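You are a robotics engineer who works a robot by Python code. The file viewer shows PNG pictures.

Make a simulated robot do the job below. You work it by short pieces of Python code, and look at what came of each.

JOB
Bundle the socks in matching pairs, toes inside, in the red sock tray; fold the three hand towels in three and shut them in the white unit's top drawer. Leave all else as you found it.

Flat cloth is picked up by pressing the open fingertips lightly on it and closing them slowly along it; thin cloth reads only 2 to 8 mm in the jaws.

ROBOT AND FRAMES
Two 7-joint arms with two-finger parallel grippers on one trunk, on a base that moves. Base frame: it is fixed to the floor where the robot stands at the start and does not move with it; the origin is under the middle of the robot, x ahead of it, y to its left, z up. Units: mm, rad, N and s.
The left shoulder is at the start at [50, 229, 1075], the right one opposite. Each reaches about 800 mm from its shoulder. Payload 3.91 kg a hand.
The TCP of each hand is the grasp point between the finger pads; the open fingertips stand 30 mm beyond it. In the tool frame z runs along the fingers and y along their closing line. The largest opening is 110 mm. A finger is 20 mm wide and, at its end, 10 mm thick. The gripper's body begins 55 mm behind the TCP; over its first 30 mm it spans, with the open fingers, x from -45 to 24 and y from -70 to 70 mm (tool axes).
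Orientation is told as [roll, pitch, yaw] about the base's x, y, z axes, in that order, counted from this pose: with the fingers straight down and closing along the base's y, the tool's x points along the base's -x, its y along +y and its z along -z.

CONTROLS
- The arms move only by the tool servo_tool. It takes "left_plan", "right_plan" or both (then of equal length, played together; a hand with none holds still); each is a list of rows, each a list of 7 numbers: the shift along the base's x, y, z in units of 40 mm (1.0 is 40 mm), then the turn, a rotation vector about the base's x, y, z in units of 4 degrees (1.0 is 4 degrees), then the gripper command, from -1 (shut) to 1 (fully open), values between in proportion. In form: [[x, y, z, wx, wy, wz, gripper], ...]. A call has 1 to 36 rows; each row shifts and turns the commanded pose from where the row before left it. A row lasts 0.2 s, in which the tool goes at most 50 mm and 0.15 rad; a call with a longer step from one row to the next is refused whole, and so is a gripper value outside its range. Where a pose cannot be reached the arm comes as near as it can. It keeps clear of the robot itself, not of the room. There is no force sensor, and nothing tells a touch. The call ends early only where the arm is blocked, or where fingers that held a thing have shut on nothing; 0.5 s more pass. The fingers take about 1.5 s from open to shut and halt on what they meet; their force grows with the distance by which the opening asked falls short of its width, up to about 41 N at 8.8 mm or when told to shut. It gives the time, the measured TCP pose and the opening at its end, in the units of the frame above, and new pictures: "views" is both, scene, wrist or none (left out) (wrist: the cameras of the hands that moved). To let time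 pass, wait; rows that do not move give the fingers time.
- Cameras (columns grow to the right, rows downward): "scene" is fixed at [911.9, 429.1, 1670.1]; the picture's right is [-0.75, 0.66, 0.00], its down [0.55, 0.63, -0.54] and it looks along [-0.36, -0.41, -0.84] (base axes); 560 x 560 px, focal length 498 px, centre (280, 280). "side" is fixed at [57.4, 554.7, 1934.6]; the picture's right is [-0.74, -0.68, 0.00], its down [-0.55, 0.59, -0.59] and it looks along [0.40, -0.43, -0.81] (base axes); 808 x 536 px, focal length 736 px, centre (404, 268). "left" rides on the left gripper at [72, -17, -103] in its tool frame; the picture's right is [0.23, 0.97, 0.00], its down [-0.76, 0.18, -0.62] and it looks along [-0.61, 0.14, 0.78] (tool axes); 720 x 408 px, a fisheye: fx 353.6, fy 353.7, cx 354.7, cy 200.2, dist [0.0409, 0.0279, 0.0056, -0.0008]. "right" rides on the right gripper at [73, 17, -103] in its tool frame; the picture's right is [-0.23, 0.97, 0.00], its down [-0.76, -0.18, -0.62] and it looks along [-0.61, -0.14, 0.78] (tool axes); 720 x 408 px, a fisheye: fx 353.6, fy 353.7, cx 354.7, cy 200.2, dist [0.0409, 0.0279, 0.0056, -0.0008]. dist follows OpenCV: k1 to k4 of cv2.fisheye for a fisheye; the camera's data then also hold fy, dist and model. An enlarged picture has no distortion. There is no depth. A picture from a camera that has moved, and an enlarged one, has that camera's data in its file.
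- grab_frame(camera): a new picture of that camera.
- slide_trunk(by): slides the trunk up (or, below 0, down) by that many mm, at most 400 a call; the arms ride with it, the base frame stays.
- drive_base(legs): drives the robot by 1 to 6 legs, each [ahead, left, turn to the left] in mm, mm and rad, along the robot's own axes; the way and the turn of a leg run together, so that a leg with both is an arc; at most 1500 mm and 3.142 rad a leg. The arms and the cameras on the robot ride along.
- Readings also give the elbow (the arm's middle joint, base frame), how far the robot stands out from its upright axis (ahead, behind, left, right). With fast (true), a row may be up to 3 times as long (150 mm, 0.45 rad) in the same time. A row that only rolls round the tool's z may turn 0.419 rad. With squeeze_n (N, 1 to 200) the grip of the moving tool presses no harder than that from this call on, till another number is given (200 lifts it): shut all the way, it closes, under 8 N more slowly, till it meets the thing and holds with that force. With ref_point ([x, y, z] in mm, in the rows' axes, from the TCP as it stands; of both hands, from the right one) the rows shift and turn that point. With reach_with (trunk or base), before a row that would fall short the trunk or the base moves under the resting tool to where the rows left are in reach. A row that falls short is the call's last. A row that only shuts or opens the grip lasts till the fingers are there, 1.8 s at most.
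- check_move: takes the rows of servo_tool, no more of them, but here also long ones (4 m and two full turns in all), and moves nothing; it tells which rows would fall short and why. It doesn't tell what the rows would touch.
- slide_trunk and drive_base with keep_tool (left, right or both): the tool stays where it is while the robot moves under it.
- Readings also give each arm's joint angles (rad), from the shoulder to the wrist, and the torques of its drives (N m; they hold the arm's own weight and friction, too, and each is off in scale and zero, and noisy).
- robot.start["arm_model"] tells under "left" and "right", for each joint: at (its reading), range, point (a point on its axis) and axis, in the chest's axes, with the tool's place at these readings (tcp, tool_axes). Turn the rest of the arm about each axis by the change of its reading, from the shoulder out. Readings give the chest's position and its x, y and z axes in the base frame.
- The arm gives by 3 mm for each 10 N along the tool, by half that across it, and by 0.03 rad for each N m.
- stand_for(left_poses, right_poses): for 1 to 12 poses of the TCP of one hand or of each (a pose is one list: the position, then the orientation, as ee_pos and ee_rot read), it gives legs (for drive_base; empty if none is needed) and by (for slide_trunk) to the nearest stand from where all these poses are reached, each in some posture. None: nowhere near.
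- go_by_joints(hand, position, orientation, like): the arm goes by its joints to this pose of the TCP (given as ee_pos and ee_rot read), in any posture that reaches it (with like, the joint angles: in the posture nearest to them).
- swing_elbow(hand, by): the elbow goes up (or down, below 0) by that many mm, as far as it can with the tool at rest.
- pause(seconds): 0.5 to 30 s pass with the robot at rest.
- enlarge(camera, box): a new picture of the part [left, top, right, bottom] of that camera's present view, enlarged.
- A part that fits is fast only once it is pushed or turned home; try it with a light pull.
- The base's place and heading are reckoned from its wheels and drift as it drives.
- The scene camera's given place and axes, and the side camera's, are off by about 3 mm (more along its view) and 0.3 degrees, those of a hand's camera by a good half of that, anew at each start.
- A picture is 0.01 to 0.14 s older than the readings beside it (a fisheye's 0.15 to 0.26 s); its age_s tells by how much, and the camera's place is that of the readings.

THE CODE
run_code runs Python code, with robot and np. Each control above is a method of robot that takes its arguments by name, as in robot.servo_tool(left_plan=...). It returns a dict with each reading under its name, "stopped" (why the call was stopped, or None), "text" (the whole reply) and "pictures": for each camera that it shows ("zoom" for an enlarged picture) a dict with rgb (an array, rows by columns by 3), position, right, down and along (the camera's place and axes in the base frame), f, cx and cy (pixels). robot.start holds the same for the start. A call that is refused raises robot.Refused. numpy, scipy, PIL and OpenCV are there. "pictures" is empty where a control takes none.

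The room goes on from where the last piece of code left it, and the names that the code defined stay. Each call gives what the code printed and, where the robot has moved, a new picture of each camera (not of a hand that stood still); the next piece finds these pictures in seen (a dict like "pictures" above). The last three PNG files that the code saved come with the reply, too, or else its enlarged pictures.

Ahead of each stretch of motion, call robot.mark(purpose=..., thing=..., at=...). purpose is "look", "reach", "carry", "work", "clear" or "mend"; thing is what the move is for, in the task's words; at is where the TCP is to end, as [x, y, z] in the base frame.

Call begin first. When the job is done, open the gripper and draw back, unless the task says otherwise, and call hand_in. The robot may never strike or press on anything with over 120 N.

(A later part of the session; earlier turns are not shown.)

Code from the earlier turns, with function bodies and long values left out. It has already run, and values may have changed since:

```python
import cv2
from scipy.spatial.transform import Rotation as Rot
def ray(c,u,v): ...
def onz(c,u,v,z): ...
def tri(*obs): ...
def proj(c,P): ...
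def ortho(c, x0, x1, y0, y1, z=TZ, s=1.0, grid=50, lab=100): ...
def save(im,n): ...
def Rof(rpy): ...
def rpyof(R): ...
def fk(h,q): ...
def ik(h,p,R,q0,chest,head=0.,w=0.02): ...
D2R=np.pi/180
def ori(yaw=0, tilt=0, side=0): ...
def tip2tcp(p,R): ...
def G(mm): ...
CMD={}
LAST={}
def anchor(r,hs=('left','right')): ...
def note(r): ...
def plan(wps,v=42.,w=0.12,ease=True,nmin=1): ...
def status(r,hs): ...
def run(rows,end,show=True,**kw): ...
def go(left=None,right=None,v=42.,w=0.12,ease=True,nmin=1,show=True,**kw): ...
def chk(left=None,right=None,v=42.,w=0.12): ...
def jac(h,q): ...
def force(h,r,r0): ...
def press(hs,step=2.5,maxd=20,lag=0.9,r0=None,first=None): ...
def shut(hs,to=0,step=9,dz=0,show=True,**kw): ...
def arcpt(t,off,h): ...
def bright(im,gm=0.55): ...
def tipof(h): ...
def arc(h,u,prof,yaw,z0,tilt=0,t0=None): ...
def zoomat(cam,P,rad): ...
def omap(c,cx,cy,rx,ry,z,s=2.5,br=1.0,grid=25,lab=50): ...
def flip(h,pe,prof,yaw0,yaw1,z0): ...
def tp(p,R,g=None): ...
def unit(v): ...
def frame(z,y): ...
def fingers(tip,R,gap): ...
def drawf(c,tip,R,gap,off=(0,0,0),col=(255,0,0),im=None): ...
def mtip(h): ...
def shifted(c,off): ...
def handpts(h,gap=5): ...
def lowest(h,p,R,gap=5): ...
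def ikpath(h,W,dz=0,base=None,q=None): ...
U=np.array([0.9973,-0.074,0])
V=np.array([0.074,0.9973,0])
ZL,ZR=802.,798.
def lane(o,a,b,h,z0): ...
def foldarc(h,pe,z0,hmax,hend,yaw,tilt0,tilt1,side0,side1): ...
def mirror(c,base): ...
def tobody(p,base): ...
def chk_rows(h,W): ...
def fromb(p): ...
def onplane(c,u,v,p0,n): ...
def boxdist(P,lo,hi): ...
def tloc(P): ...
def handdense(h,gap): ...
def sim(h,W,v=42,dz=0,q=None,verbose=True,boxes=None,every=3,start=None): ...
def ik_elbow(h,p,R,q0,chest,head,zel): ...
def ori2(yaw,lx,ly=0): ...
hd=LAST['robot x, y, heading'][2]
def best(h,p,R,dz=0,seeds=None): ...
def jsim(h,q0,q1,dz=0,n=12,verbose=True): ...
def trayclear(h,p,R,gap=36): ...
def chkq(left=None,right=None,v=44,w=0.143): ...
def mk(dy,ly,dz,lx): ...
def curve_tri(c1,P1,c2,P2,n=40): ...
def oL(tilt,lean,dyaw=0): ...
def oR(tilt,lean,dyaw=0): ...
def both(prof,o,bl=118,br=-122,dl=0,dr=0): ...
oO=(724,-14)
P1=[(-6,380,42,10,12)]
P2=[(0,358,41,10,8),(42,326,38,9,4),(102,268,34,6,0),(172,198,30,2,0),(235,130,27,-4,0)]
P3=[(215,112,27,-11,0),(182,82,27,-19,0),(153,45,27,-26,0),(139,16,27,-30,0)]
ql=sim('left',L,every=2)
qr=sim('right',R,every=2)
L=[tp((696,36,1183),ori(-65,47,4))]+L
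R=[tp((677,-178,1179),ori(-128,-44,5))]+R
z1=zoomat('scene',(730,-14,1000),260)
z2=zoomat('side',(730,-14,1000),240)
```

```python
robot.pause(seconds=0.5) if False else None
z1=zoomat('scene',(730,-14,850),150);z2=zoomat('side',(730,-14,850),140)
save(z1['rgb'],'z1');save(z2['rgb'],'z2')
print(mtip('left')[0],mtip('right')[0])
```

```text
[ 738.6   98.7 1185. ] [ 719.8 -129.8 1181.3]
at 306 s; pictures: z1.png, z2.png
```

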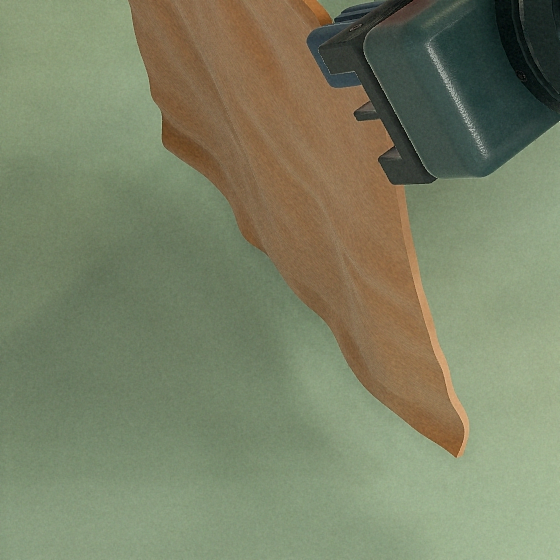

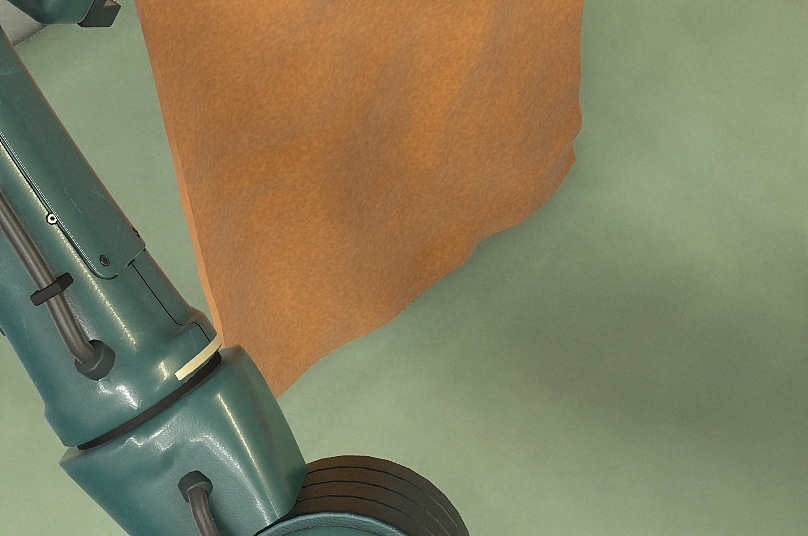

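```python
hem=curve_tri(z2,[(278,397),(325,357),(390,320),(440,280),(482,240),(540,208),(575,160)],z1,[(458,457),(410,425),(370,392),(345,360),(325,322),(295,290),(268,255),(245,238),(225,195),(195,168),(163,146)])
print(np.round(hem));print(tri((z2,575,160),(z1,163,146)))
```

```text
[[ 728.   81.  835.    0.]
 [ 730.   47.  834.    0.]
 [ 723.    6.  832.    0.]
 [ 723.  -30.  832.    0.]
 [ 724.  -64.  835.    0.]
 [ 718. -102.  832.    0.]
 [ 726. -137.  836.    0.]]
(array([ 725.6, -137.4,  835.8]), [0.1, 0.1])
at 306 s; pictures: none, as the robot has not moved
```

```python
P2=[(-4,360,43,10,9),(40,330,41,9,4),(100,271,38,6,0),(170,201,35,2,0),(234,132,32,-4,0)]
L,R=both(P2,oO,bl=111,br=-115)
t=chkq(left=L,right=R);print(t)
ql=sim('left',L,verbose=False);qr=sim('right',R,verbose=False)
if 'every row' in t:
    robot.mark(purpose='work',thing='orange hand towel',at=L[-1][0].tolist())
    r=go(left=L,right=R,v=[14,22,28,28,24],views='both')
    z1=zoomat('scene',(610,-14,820),210);z2=zoomat('side',(610,-14,820),190)
    save(np.hstack([omap(z1,610,-10,160,170,806,s=2),omap(z2,610,-10,160,170,806,s=2)]),'o1');save(z1['rgb'],'z1')
```

```text
every row is in reach
worst {'table': 125, 'unit': 338} err 0.0 elbow ymin 256
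worst {'table': 121, 'unit': 384} err 0.0 elbow ymin -527
left pos [501.9 128.8 958.2] err [ 0.1 -0.9 -1.2] rot err [-0.6 -0.2  0.1] gap 2.0 q [0.9, 1.53, -0.79, 2.07, 2.12, -1.44, -1.02] elb [ 265.  385. 1083.] tq [6.1, 8.78, 5.54, -1.92, -0.31, -0.31, -0.03]
right pos [ 483.7 -125.   955.6] err [1.  2.4 0.2] rot err [ 0.8 -0.2  0.1] gap 2.2 q [1.6, 0.49, -1.51, 2.07, -1.45, 1.05, 0.01] elb [ 448. -526. 1098.] tq [11.77, 2.97, 6.19, 0.0, 0.0, 0.55, -0.11]
t 309.2 chest [143.2, -145.2, 1089.6] stopped None
at 309 s; pictures: scene, right, left, side, o1.png, z1.png
```

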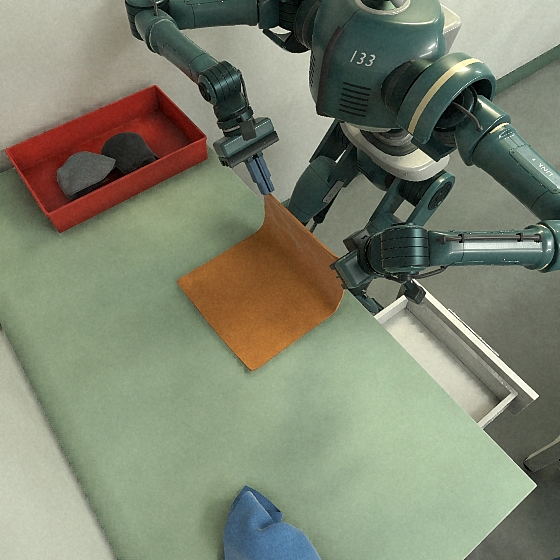

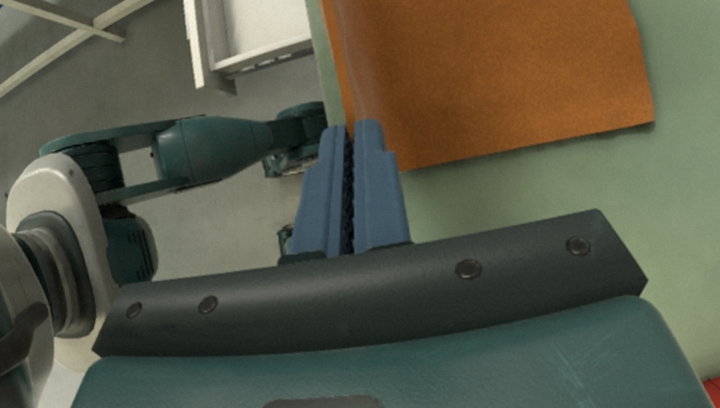

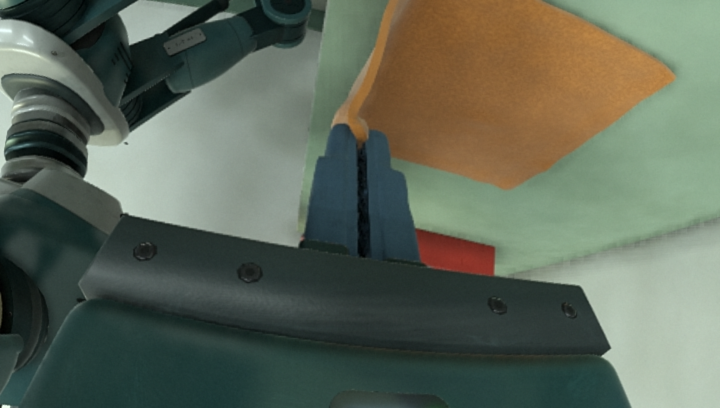

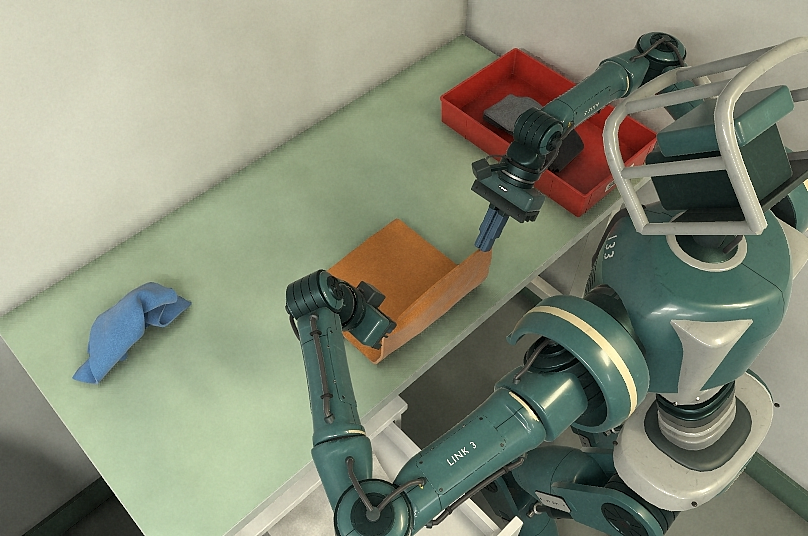

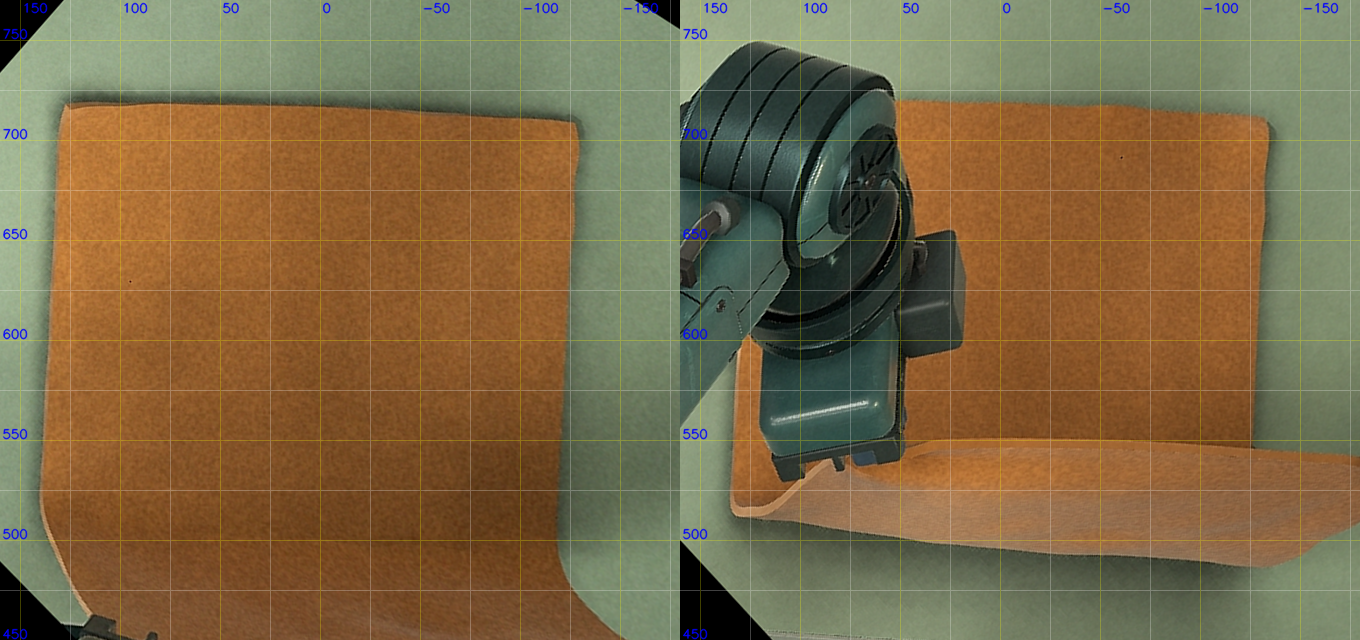

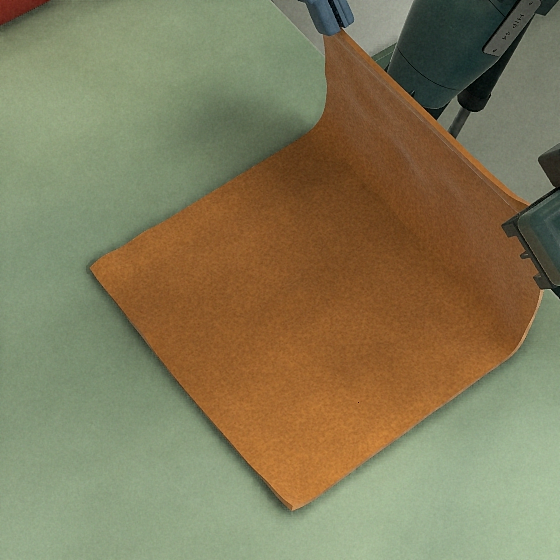

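```python
cl=seen['left'];cr=seen['right']
cL=onz(cl,676,77,806);cR=onz(cr,653,121,802);print(cL,cR,onz(cl,508,189,806))
def ab(p,o): d=np.array([p[0]-o[0],p[1]-o[1],0]);return round(-d@U,1),round(d@V,1)
print(ab(cL,oO),ab(cR,oO))
aL_,aR_=ab(cL,oO)[0],ab(cR,oO)[0]
def fold1(o,aL,aR,bl,br,e=136):
    prof=[(.2,112,31,-11),(.55,82,30,-19),(.85,45,28,-26),(1,16,27,-30)]
    a0l=ab(tipof('left'),o)[0];a0r=ab(tipof('right'),o)[0]
    L=[tp(lane(o,-(a0l+(aL+e-a0l)*f),bl,h,ZL),oL(t,l)) for f,h,t,l in prof];R=[tp(lane(o,-(a0r+(aR+e-a0r)*f),br,h+1,ZR),oR(t,l)) for f,h,t,l in prof]
    return L,R
L,R=fold1(oO,aL_,aR_,112,-113)
print([np.round(x[0]+30*x[1][:,2]) for x in L],[np.round(x[0]+30*x[1][:,2]) for x in R]);print(chkq(left=L,right=R))
```

```text
[726.6 117.3 806. ] [ 708.5 -139.1  802. ] [ 712.  -137.8  806. ]
(np.float64(7.1), np.float64(131.2)) (np.float64(6.2), np.float64(-125.9))
[array([517., 114., 914.]), array([549., 111., 884.]), array([576., 109., 847.]), array([590., 108., 818.])] [array([ 501., -111.,  911.]), array([ 533., -113.,  881.]), array([ 560., -115.,  844.]), array([ 574., -116.,  815.])]
every row is in reach
at 310 s; pictures: scene, side
```

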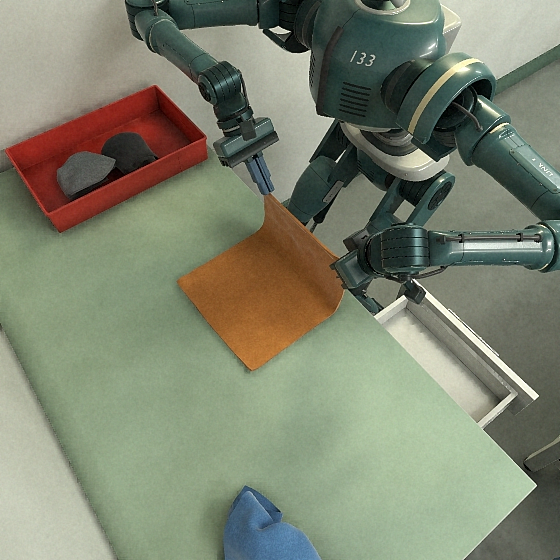

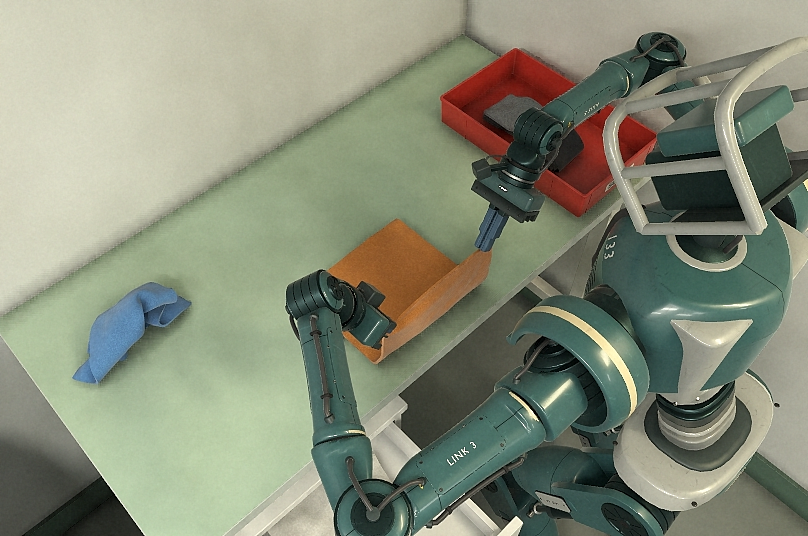

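```python
L,R=fold1(oO,aL_,aR_,113,-111)
robot.mark(purpose='work',thing='orange hand towel',at=L[-1][0].tolist())
r=go(left=L,right=R,v=[20,22,20,14],views='both')
z1=zoomat('scene',(610,-14,820),210);z2=zoomat('side',(610,-14,820),190)
save(np.hstack([omap(z1,610,-10,160,170,809,s=2),omap(z2,610,-10,160,170,809,s=2)]),'o1');save(z1['rgb'],'z1')
```

```text
left pos [604.  120.4 840.1] err [ 0.  -1.5 -1.1] rot err [-0.7  0.1  0.1] gap 1.8 q [1.02, 0.9, -1.01, 1.3, 1.87, -1.87, -1.03] elb [409. 296. 990.] tq [13.16, 6.22, 5.02, 0.16, -0.29, -0.64, 0.02]
right pos [ 587.  -127.1  837.7] err [ 0.7  1.6 -0.4] rot err [ 0.6 -0.3 -0.4] gap 2.2 q [1.33, 0.22, -1.53, 1.22, -1.1, 1.34, -0.56] elb [ 469. -448. 1016.] tq [14.88, 2.32, 5.41, 0.78, 0.17, 0.84, -0.09]
t 312.1 chest [143.3, -145.2, 1089.5] stopped None
at 312 s; pictures: scene, right, left, side, o1.png, z1.png
```

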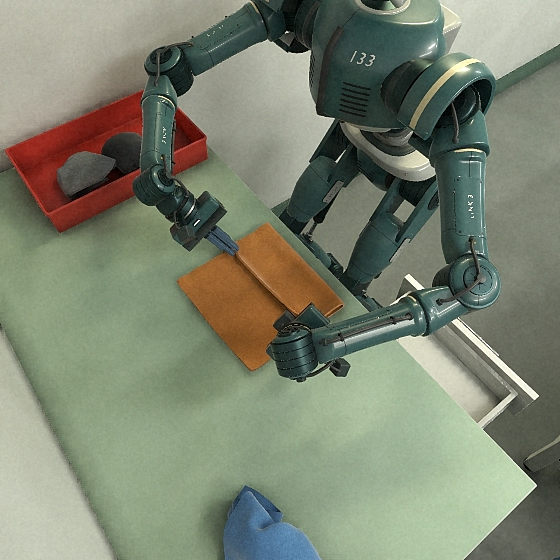

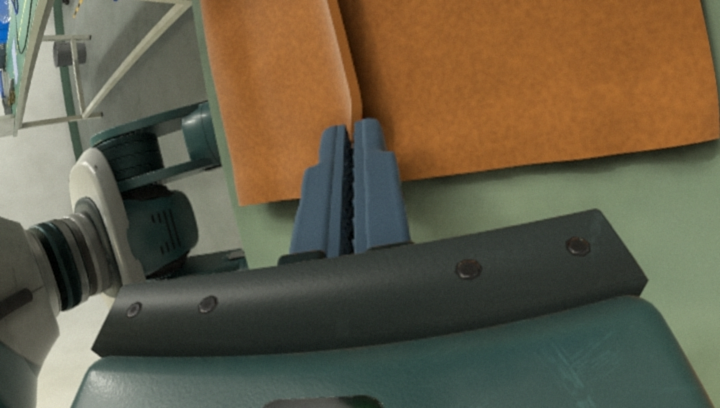

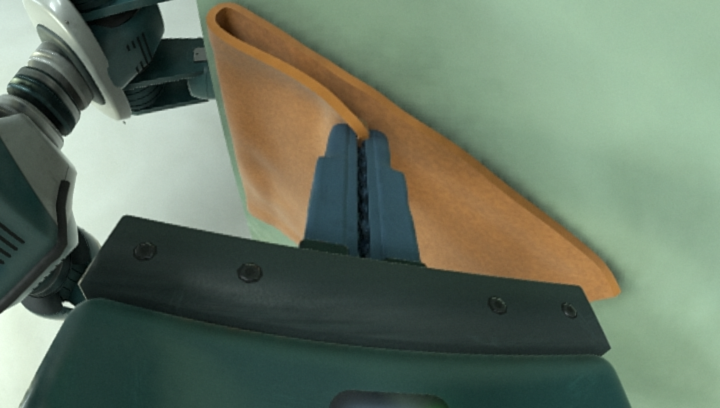

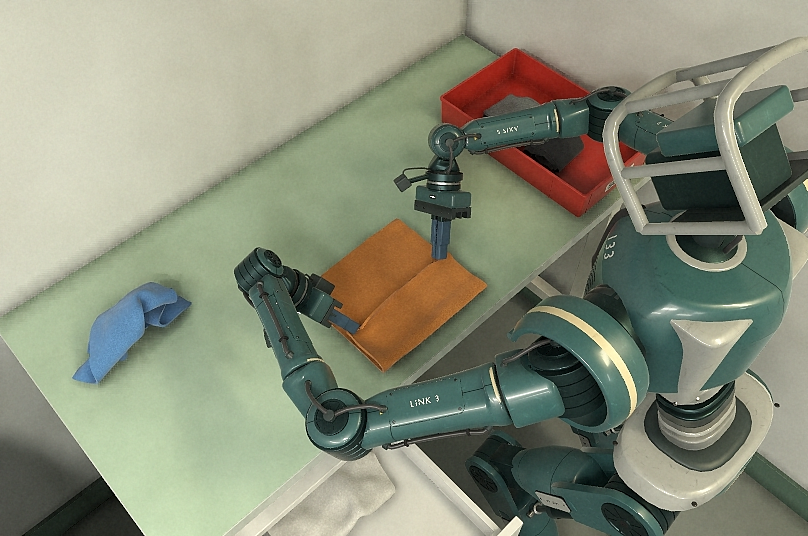

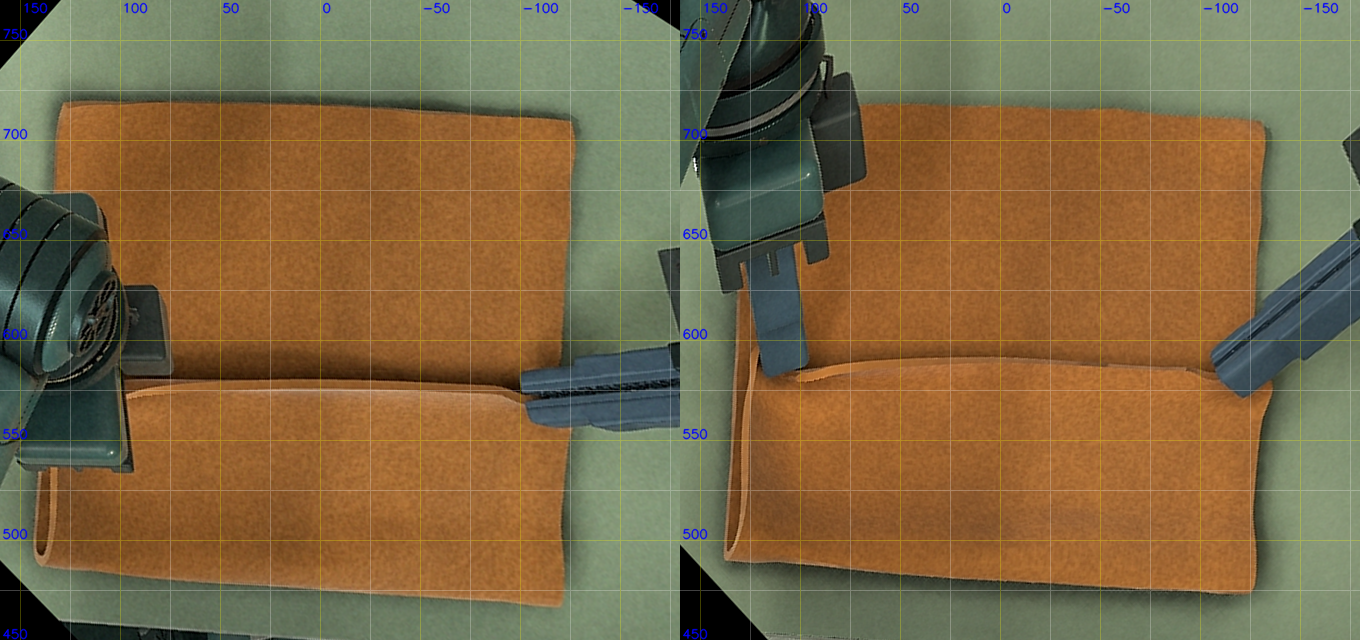

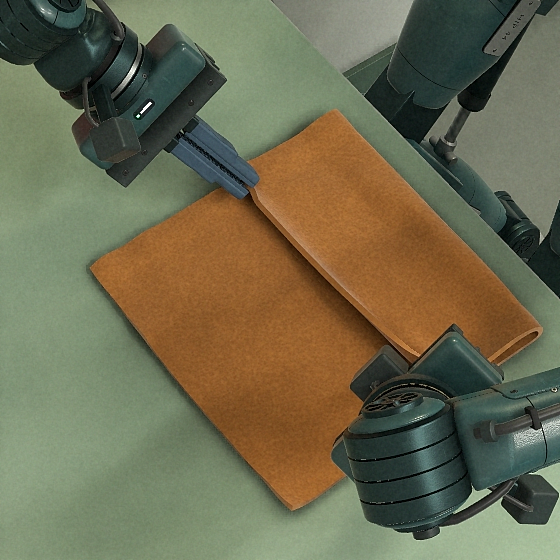

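```python
tl=tipof('left');tr=tipof('right');Rl=CMD['left'][1];Rr=CMD['right'][1]
pl=np.array([712,98,ZL]);pr=np.array([696,-116,ZR-0.5]);RLp=ori(-91,0,-4);RRp=ori(-94,-14,-4)
L=[tp(tl+U*3,Rl,G(0)),tp(tl+U*4+[0,0,5],Rl,G(19)),tp(tl+U*30+[0,0,8],oL(25,-27),G(22))]
R=[tp(tr+U*10,Rr,G(0)),tp(tr+U*11+[0,0,5],Rr,G(19)),tp(tr+U*37+[0,0,8],oR(25,-27),G(22))]
L2=[tp(tl+U*70+[0,-3,28],oL(13,-16),G(30)),tp(pl+[0,0,24],RLp,G(36))]
R2=[tp(tr+U*72+[0,0,28],oR(20,-16),G(30)),tp(pr+[0,0,26],RRp,G(36))]
t=chkq(left=L+L2,right=R+R2);print(t);sim('left',L+L2,every=20);sim('right',R+R2,every=20)
if 'every row' in t:
    robot.mark(purpose='clear',thing='orange hand towel',at=L[-1][0].tolist())
    r=go(left=L,right=R,v=[7,1.8,11],ease=False,show=False)
    robot.mark(purpose='reach',thing='orange hand towel',at=tip2tcp(pl,RLp).tolist())
    r=go(left=L2,right=R2,v=26,views='both')
    z1=zoomat('scene',(610,-14,820),210);z2=zoomat('side',(610,-14,820),190)
    save(np.hstack([omap(z1,610,-10,160,170,810,s=2),omap(z2,610,-10,160,170,810,s=2)]),'o1')
    cl=r['pictures']['left'];cr=r['pictures']['right']
    save(np.hstack([omap(cl,690,100,70,60,806,s=4.5,grid=10,lab=20),omap(cr,680,-120,70,60,802,s=4.5,grid=10,lab=20,br=1.3)]),'o2')
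```

```text
every row is in reach
8 [712.  98. 826.] [1.26, 0.69, -1.18, 1.25, 1.32, -1.73, -1.01] 0.0 [ 465.5  243.7 1021.2] {'table': 21, 'unit': 234}
worst {'table': 6, 'unit': 219} err 0.0 elbow ymin 244
7 [ 696.  -116.   823.5] [1.5, -0.04, -1.65, 0.84, -1.35, 1.33, -0.75] 0.0 [ 485.  -369.8 1066.9] {'table': 16, 'unit': 283}
worst {'table': 3, 'unit': 279} err 0.0 elbow ymin -441
left pos [714.1  97.9 854.9] err [ 0.  -0.1 -1. ] rot err [0.1 0.3 0. ] gap 36.2 q [1.28, 0.69, -1.21, 1.24, 1.34, -1.72, -1.01] elb [ 466.  243. 1024.] tq [15.51, 2.28, 5.42, 1.31, 0.05, -0.02, 0.02]
right pos [ 698.6 -123.3  851.8] err [ 1.   0.1 -0.7] rot err [ 0.3  0.1 -0.3] gap 36.0 q [1.5, -0.04, -1.64, 0.83, -1.36, 1.33, -0.74] elb [ 485. -370. 1065.] tq [16.94, 1.36, 5.08, 1.04, 0.13, -0.2, -0.01]
t 316.0 chest [143.2, -145.2, 1089.4] stopped None
at 316 s; pictures: scene, right, left, side, o1.png, o2.png
```

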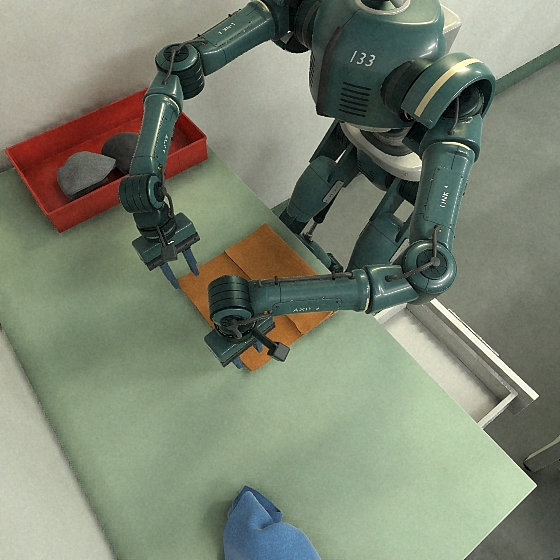

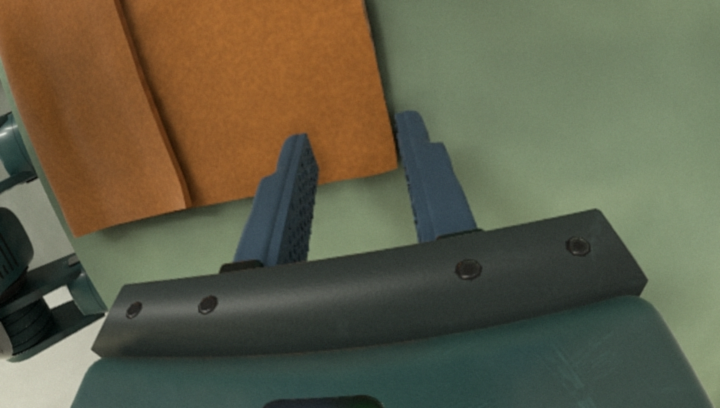

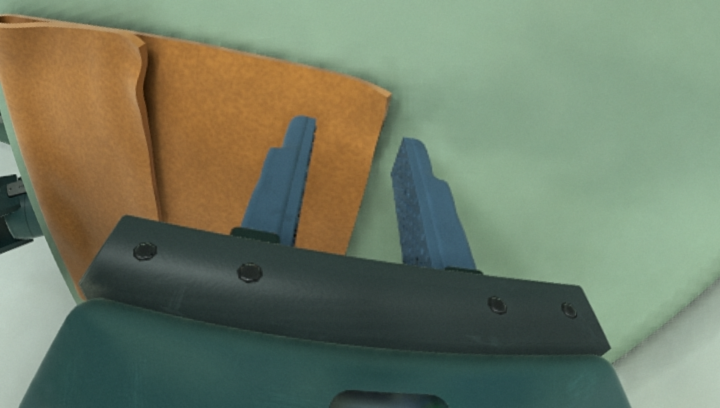

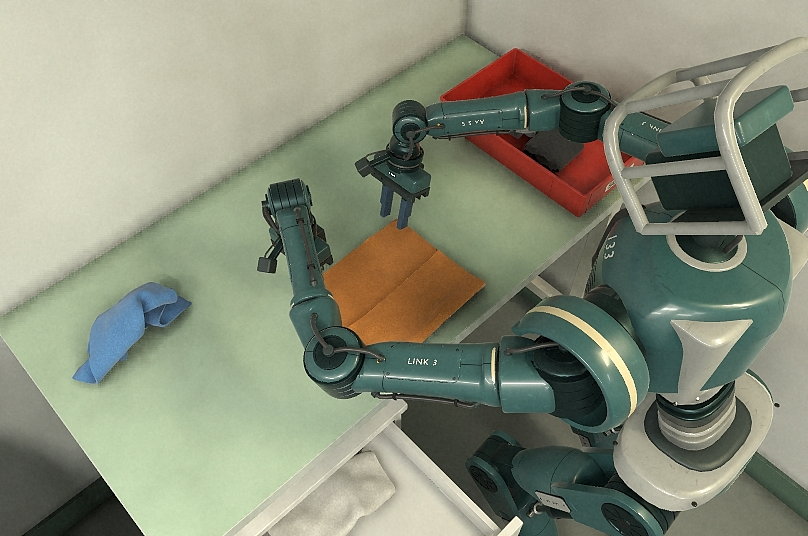

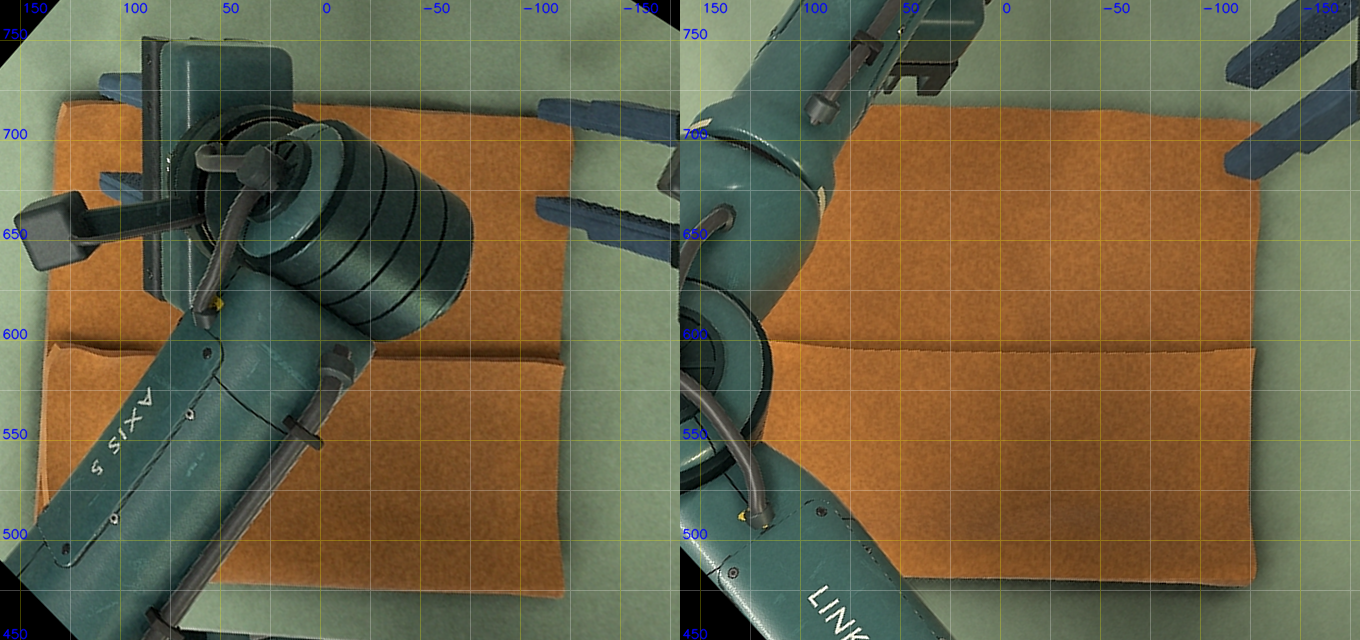

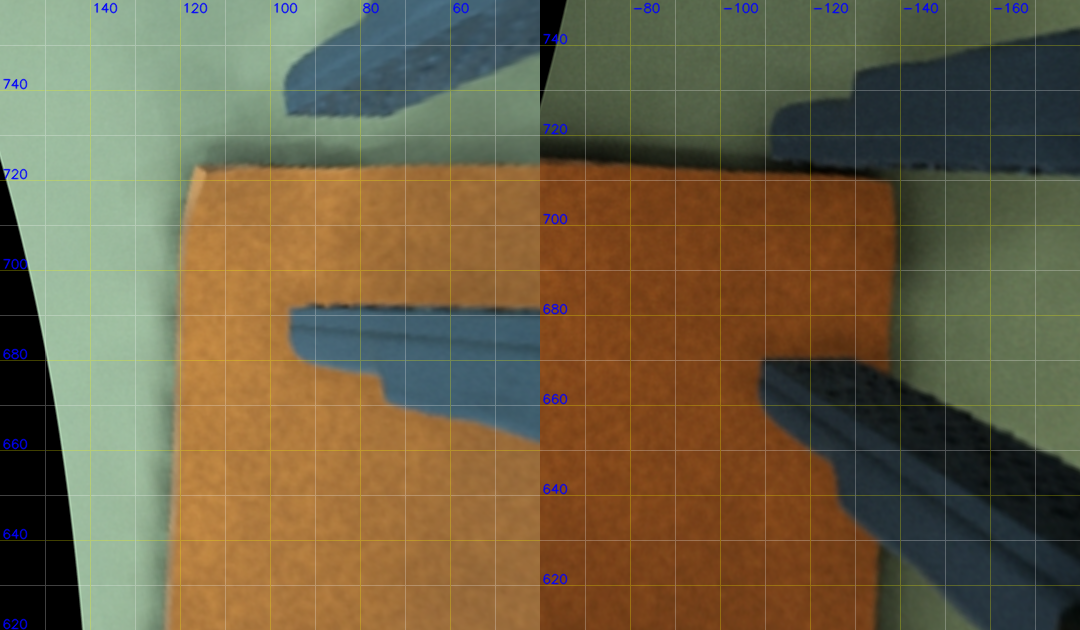

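```python
pl=np.array([709,100,ZL+0.3]);pr=np.array([697,-116,ZR-0.3])
robot.mark(purpose='reach',thing='orange hand towel',at=tip2tcp(pl,RLp).tolist())
r=go(left=[tp(pl,RLp,G(36))],right=[tp(pr,RRp,G(36))],v=9,views='wrist')
eL=np.array(r['left_ee_pos'])-CMD['left'][0];eR=np.array(r['right_ee_pos'])-CMD['right'][0]
dzl=float(np.clip(eL[2]-2.8,-2.5,1.5));dzr=float(np.clip(eR[2]-2.8,-2.5,1.5));print(dzl,dzr)
save(np.hstack([r['pictures']['left']['rgb'][40:260,220:500],r['pictures']['right']['rgb'][40:260,220:500]]),'z3')
aL=CMD['left'][0].copy();aR=CMD['right'][0].copy();dL=-np.array([1,-0.017,0]);dR=-U
r=go(left=[(aL+dL*2.4+[0,0,dzl],None,G(30)),(aL+dL*12+[0,0,dzl],None,G(0)),(None,None,G(0))],right=[(aR+dR*2.4+[0,0,dzr],None,G(30)),(aR+dR*12+[0,0,dzr],None,G(0)),(None,None,G(0))],v=2.4,ease=False,views='wrist')
a=robot.enlarge(camera='left',box=[280,65,440,225])['pictures']['zoom'];b=robot.enlarge(camera='right',box=[275,65,435,225])['pictures']['zoom']
save(np.hstack([cv2.resize(bright(a['rgb'],1.3),(520,520)),cv2.resize(bright(b['rgb'],1.6),(520,520))]),'z1')
```

```text
left pos [711.   99.7 832.2] err [-0.1 -0.3 -0. ] rot err [0.  0.2 0. ] gap 36.2 q [1.23, 0.7, -1.21, 1.24, 1.32, -1.68, -1.02] elb [ 462.  245. 1014.] tq [13.31, 2.7, 4.79, 1.01, 0.0, -0.1, 0.06]
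right pos [ 698.8 -123.3  828.7] err [0.2 0.1 2. ] rot err [ 0.4  0.1 -0.3] gap 36.0 q [1.45, -0.05, -1.65, 0.8, -1.38, 1.3, -0.77] elb [ 484. -366. 1052.] tq [13.92, 0.83, 3.56, 0.56, -0.04, 0.03, -0.2]
t 317.3 chest [142.4, -145.5, 1089.7] stopped None
-2.5 -0.8379640396104149
left pos [700.   99.2 832.6] err [ 0.9 -1.   2.9] rot err [-0.1 -0.2 -0.1] gap 5.0 q [1.22, 0.73, -1.2, 1.31, 1.32, -1.68, -0.98] elb [ 456.  254. 1012.] tq [10.84, 2.35, 3.18, 0.66, 0.12, -0.24, 0.0]
right pos [ 688.7 -122.6  829.1] err [ 2.1 -0.1  3.2] rot err [ 0.6 -0.3 -0.4] gap 6.8 q [1.46, -0.01, -1.66, 0.9, -1.39, 1.28, -0.71] elb [ 484. -378. 1053.] tq [12.43, 0.67, 3.04, 0.92, 0.08, 0.45, -0.11]
t 323.7 chest [142.2, -145.6, 1089.5] stopped None
at 324 s; pictures: scene, right, left, side, z3.png, z1.png
```

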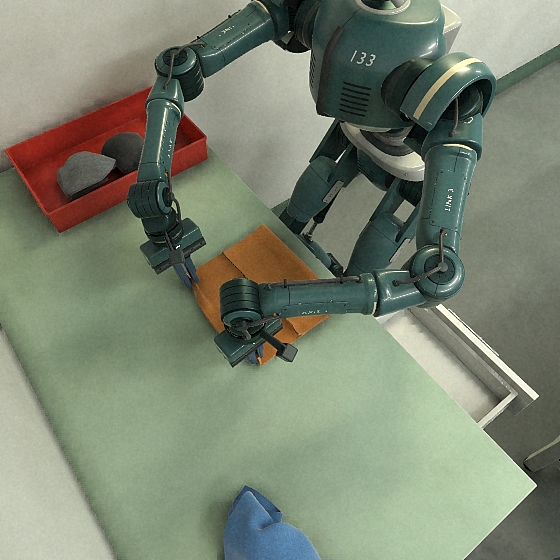

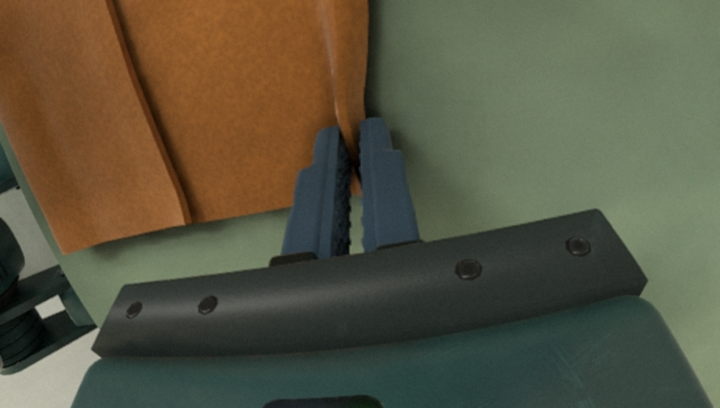

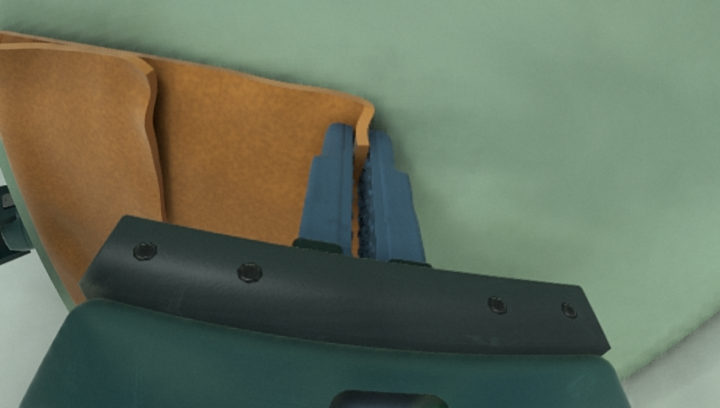

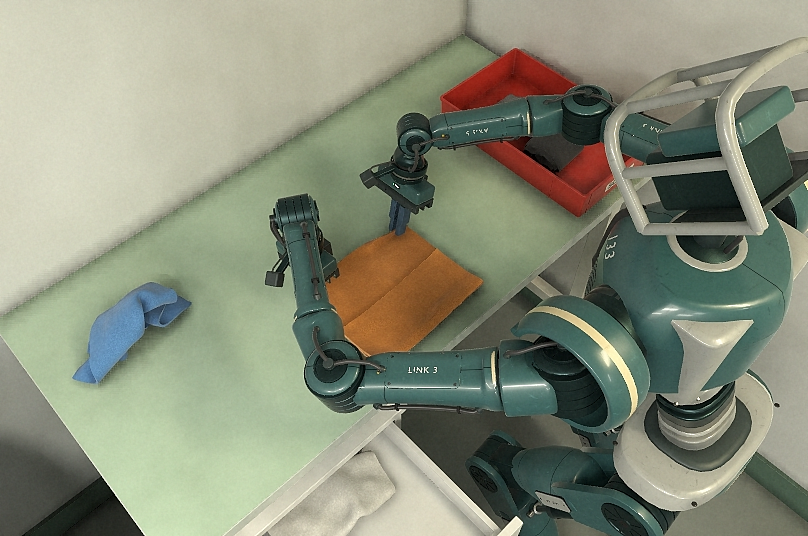

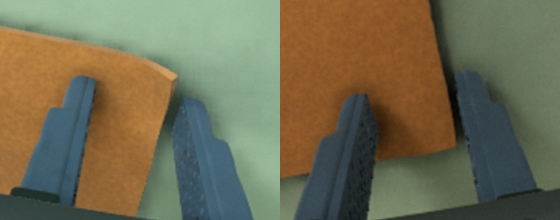

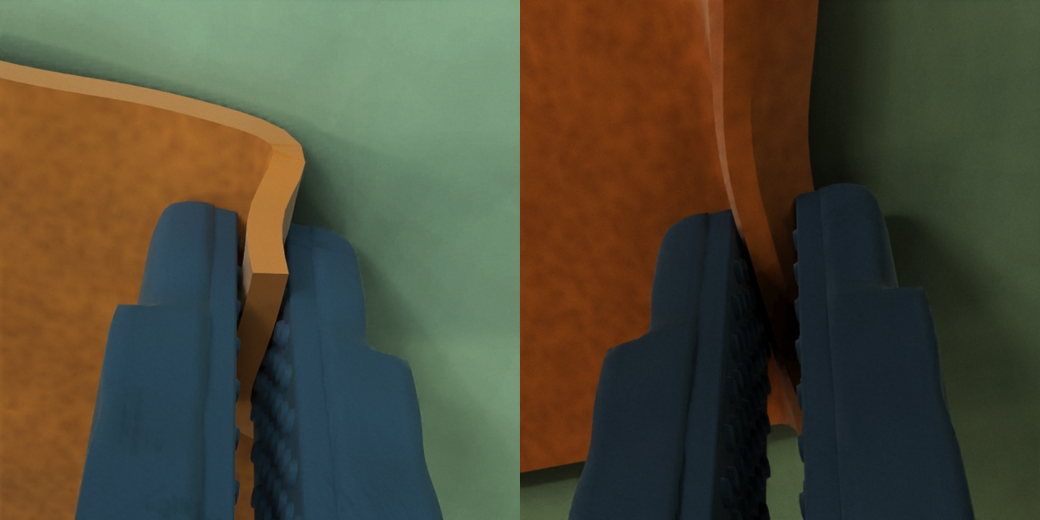

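```python
cl=seen['left'];cr=seen['right']
print('L flap edge',onz(cl,152,62,811),onz(cl,150,130,811),onz(cl,163,215,811))
print('R flap edge',onz(cr,186,223,807),onz(cr,150,110,807),onz(cr,110,5,807),'apex',onz(cr,65,252,805),onz(cr,10,130,805))
print(mtip('left')[0],mtip('right')[0])
def fold2(h,pe,z0,fo,t0,t1,l0,l1,hmax=78,hend=20):
    p0=tipof(h);o=[]
    for f,k in [(.05,.42),(.24,.86),(.52,1.),(.8,.76),(1,None)]:
        hh=hend if k is None else hmax*k
        o.append(tp(np.r_[p0[:2]+(np.array(pe)-p0[:2])*f,z0+hh],fo(t0+(t1-t0)*f,l0+(l1-l0)*f)))
    return o
L=fold2('left',(514,110),ZL,oL,0,16,-4,10);R=fold2('right',(504,-105),ZR,oR,14,18,-4,14)
Ls=[tp(np.array([514,110,ZL+24]),oL(16,10),G(19)),tp(np.array([482,112,ZL+25]),oL(19,8),G(20))]
Rs=[tp(np.array([504,-105,ZR+24]),oR(18,14),G(19)),tp(np.array([472,-103,ZR+25]),oR(18,14),G(20))]
sim('left',L+Ls,every=2);sim('right',R+Rs,every=2);print(chkq(left=L+Ls,right=R+Rs))
```

```text
L flap edge [609.1 122.  811. ] [605.   89.4 811. ] [605.1  37.5 811. ]
R flap edge [ 591. -131.  807.] [599.2 -71.4 807. ] [597.7 -17.4 807. ] apex [ 468.4 -131.6  805. ] [477.3 -41.5 805. ]
[698.   99.2 802.7] [ 687.3 -114.9  800.1]
2 [679.  101.  848.8] [1.26, 0.82, -1.16, 1.47, 1.39, -1.74, -0.97] 0.0 [ 442.5  275.2 1027.5] {'table': 45, 'unit': 258}
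4 [609.7 104.9 879.6] [1.19, 1.08, -1.07, 1.86, 1.52, -1.65, -0.84] 0.0 [ 382.5  332.  1038.6] {'table': 75, 'unit': 288}
6 [538.8 108.8 851.5] [1.03, 1.39, -1.08, 2.19, 1.55, -1.32, -0.82] 0.0 [ 300.   374.6 1060.2] {'table': 45, 'unit': 258}
8 [504.9 110.2 826.7] [0.94, 1.53, -1.15, 2.28, 1.55, -1.11, -0.87] 0.0 [ 262.6  384.8 1078.7] {'table': 18, 'unit': 231}
9 [482. 112. 827.] [0.93, 1.61, -1.17, 2.34, 1.59, -1.06, -0.91] 0.0 [ 243.6  387.6 1092.1] {'table': 18, 'unit': 234}
worst {'table': 15, 'unit': 228} err 0.0 elbow ymin 260
2 [ 666.5 -114.1  845.6] [1.55, 0.07, -1.64, 1.12, -1.4, 1.29, -0.55] 0.0 [ 483.6 -404.6 1080.9] {'table': 40, 'unit': 303}
4 [ 597.7 -110.2  875.7] [1.63, 0.23, -1.65, 1.6, -1.54, 1.21, -0.21] 0.0 [ 475.4 -451.7 1106.9] {'table': 69, 'unit': 330}
6 [ 527.5 -106.3  846.6] [1.61, 0.27, -1.73, 1.96, -1.84, 1.14, 0.15] 0.0 [ 471.9 -465.9 1098.1] {'table': 39, 'unit': 305}
8 [ 494.6 -104.4  822.8] [1.56, 0.26, -1.78, 2.08, -2.02, 1.16, 0.32] 0.0 [ 473.2 -461.8 1082.2] {'table': 12, 'unit': 283}
9 [ 472. -103.  823.] [1.56, 0.24, -1.78, 2.14, -2.05, 1.19, 0.4] 0.0 [ 474.4 -457.  1080.7] {'table': 12, 'unit': 285}
worst {'table': 10, 'unit': 279} err 0.0 elbow ymin -466
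every row is in reach
at 324 s; pictures: scene, side
```

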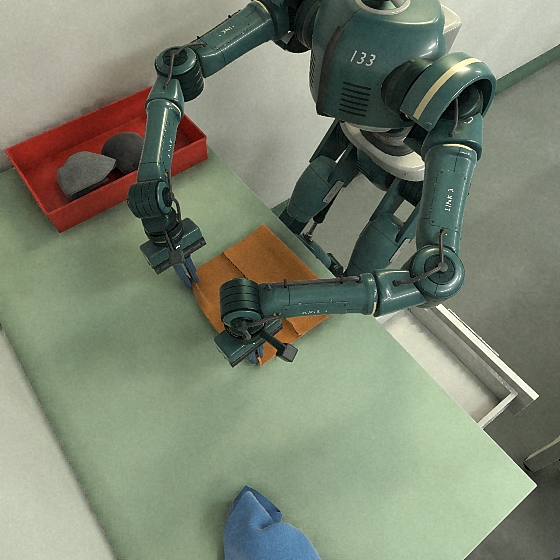

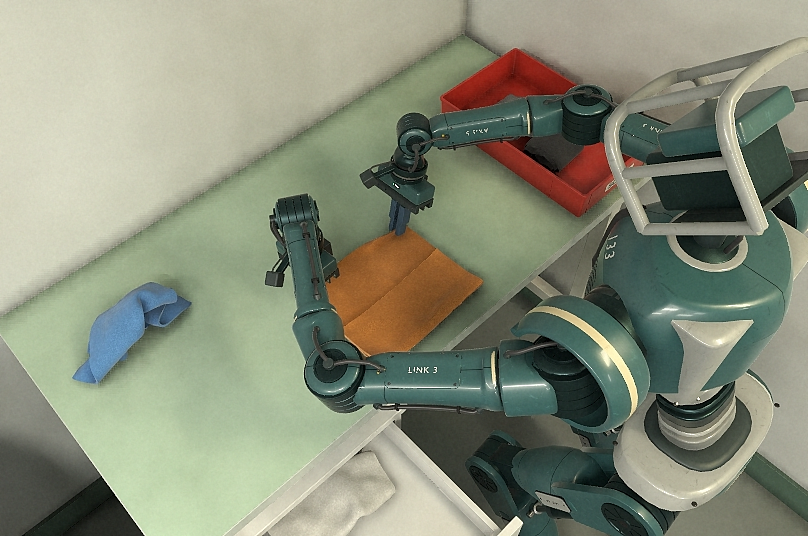

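```python
L=fold2('left',(517,107),ZL,oL,0,15,-4,11);R=fold2('right',(505,-107),ZR,oR,14,18,-4,14)
robot.mark(purpose='work',thing='orange hand towel',at=L[-1][0].tolist())
r=go(left=L,right=R,v=[16,22,24,22,15],views='both')
z1=zoomat('scene',(560,-5,820),190);z2=zoomat('side',(560,-5,820),170)
save(np.hstack([omap(z1,560,-5,110,170,814,s=2),omap(z2,560,-5,110,170,814,s=2)]),'o1');save(z1['rgb'],'z1')
```

```text
left pos [511.6 114.9 849.7] err [-0.5 -0.3 -0.7] rot err [0.1 0.2 0.1] gap 2.8 q [0.89, 1.48, -1.09, 2.29, 1.44, -1.14, -0.8] elb [ 276.  382. 1068.] tq [6.99, 6.69, 5.37, 0.46, -0.02, 0.18, 0.04]
right pos [ 497.9 -115.8  845.1] err [ 0.5 -0.1 -0.6] rot err [ 0.4  0.2 -0.2] gap 4.0 q [1.62, 0.26, -1.85, 2.05, -2.0, 1.06, 0.32] elb [ 475. -461. 1099.] tq [12.63, 1.64, 6.35, 0.29, -0.31, 0.03, -0.19]
t 327.2 chest [142.9, -145.4, 1089.7] stopped None
at 327 s; pictures: scene, right, left, side, o1.png, z1.png
```

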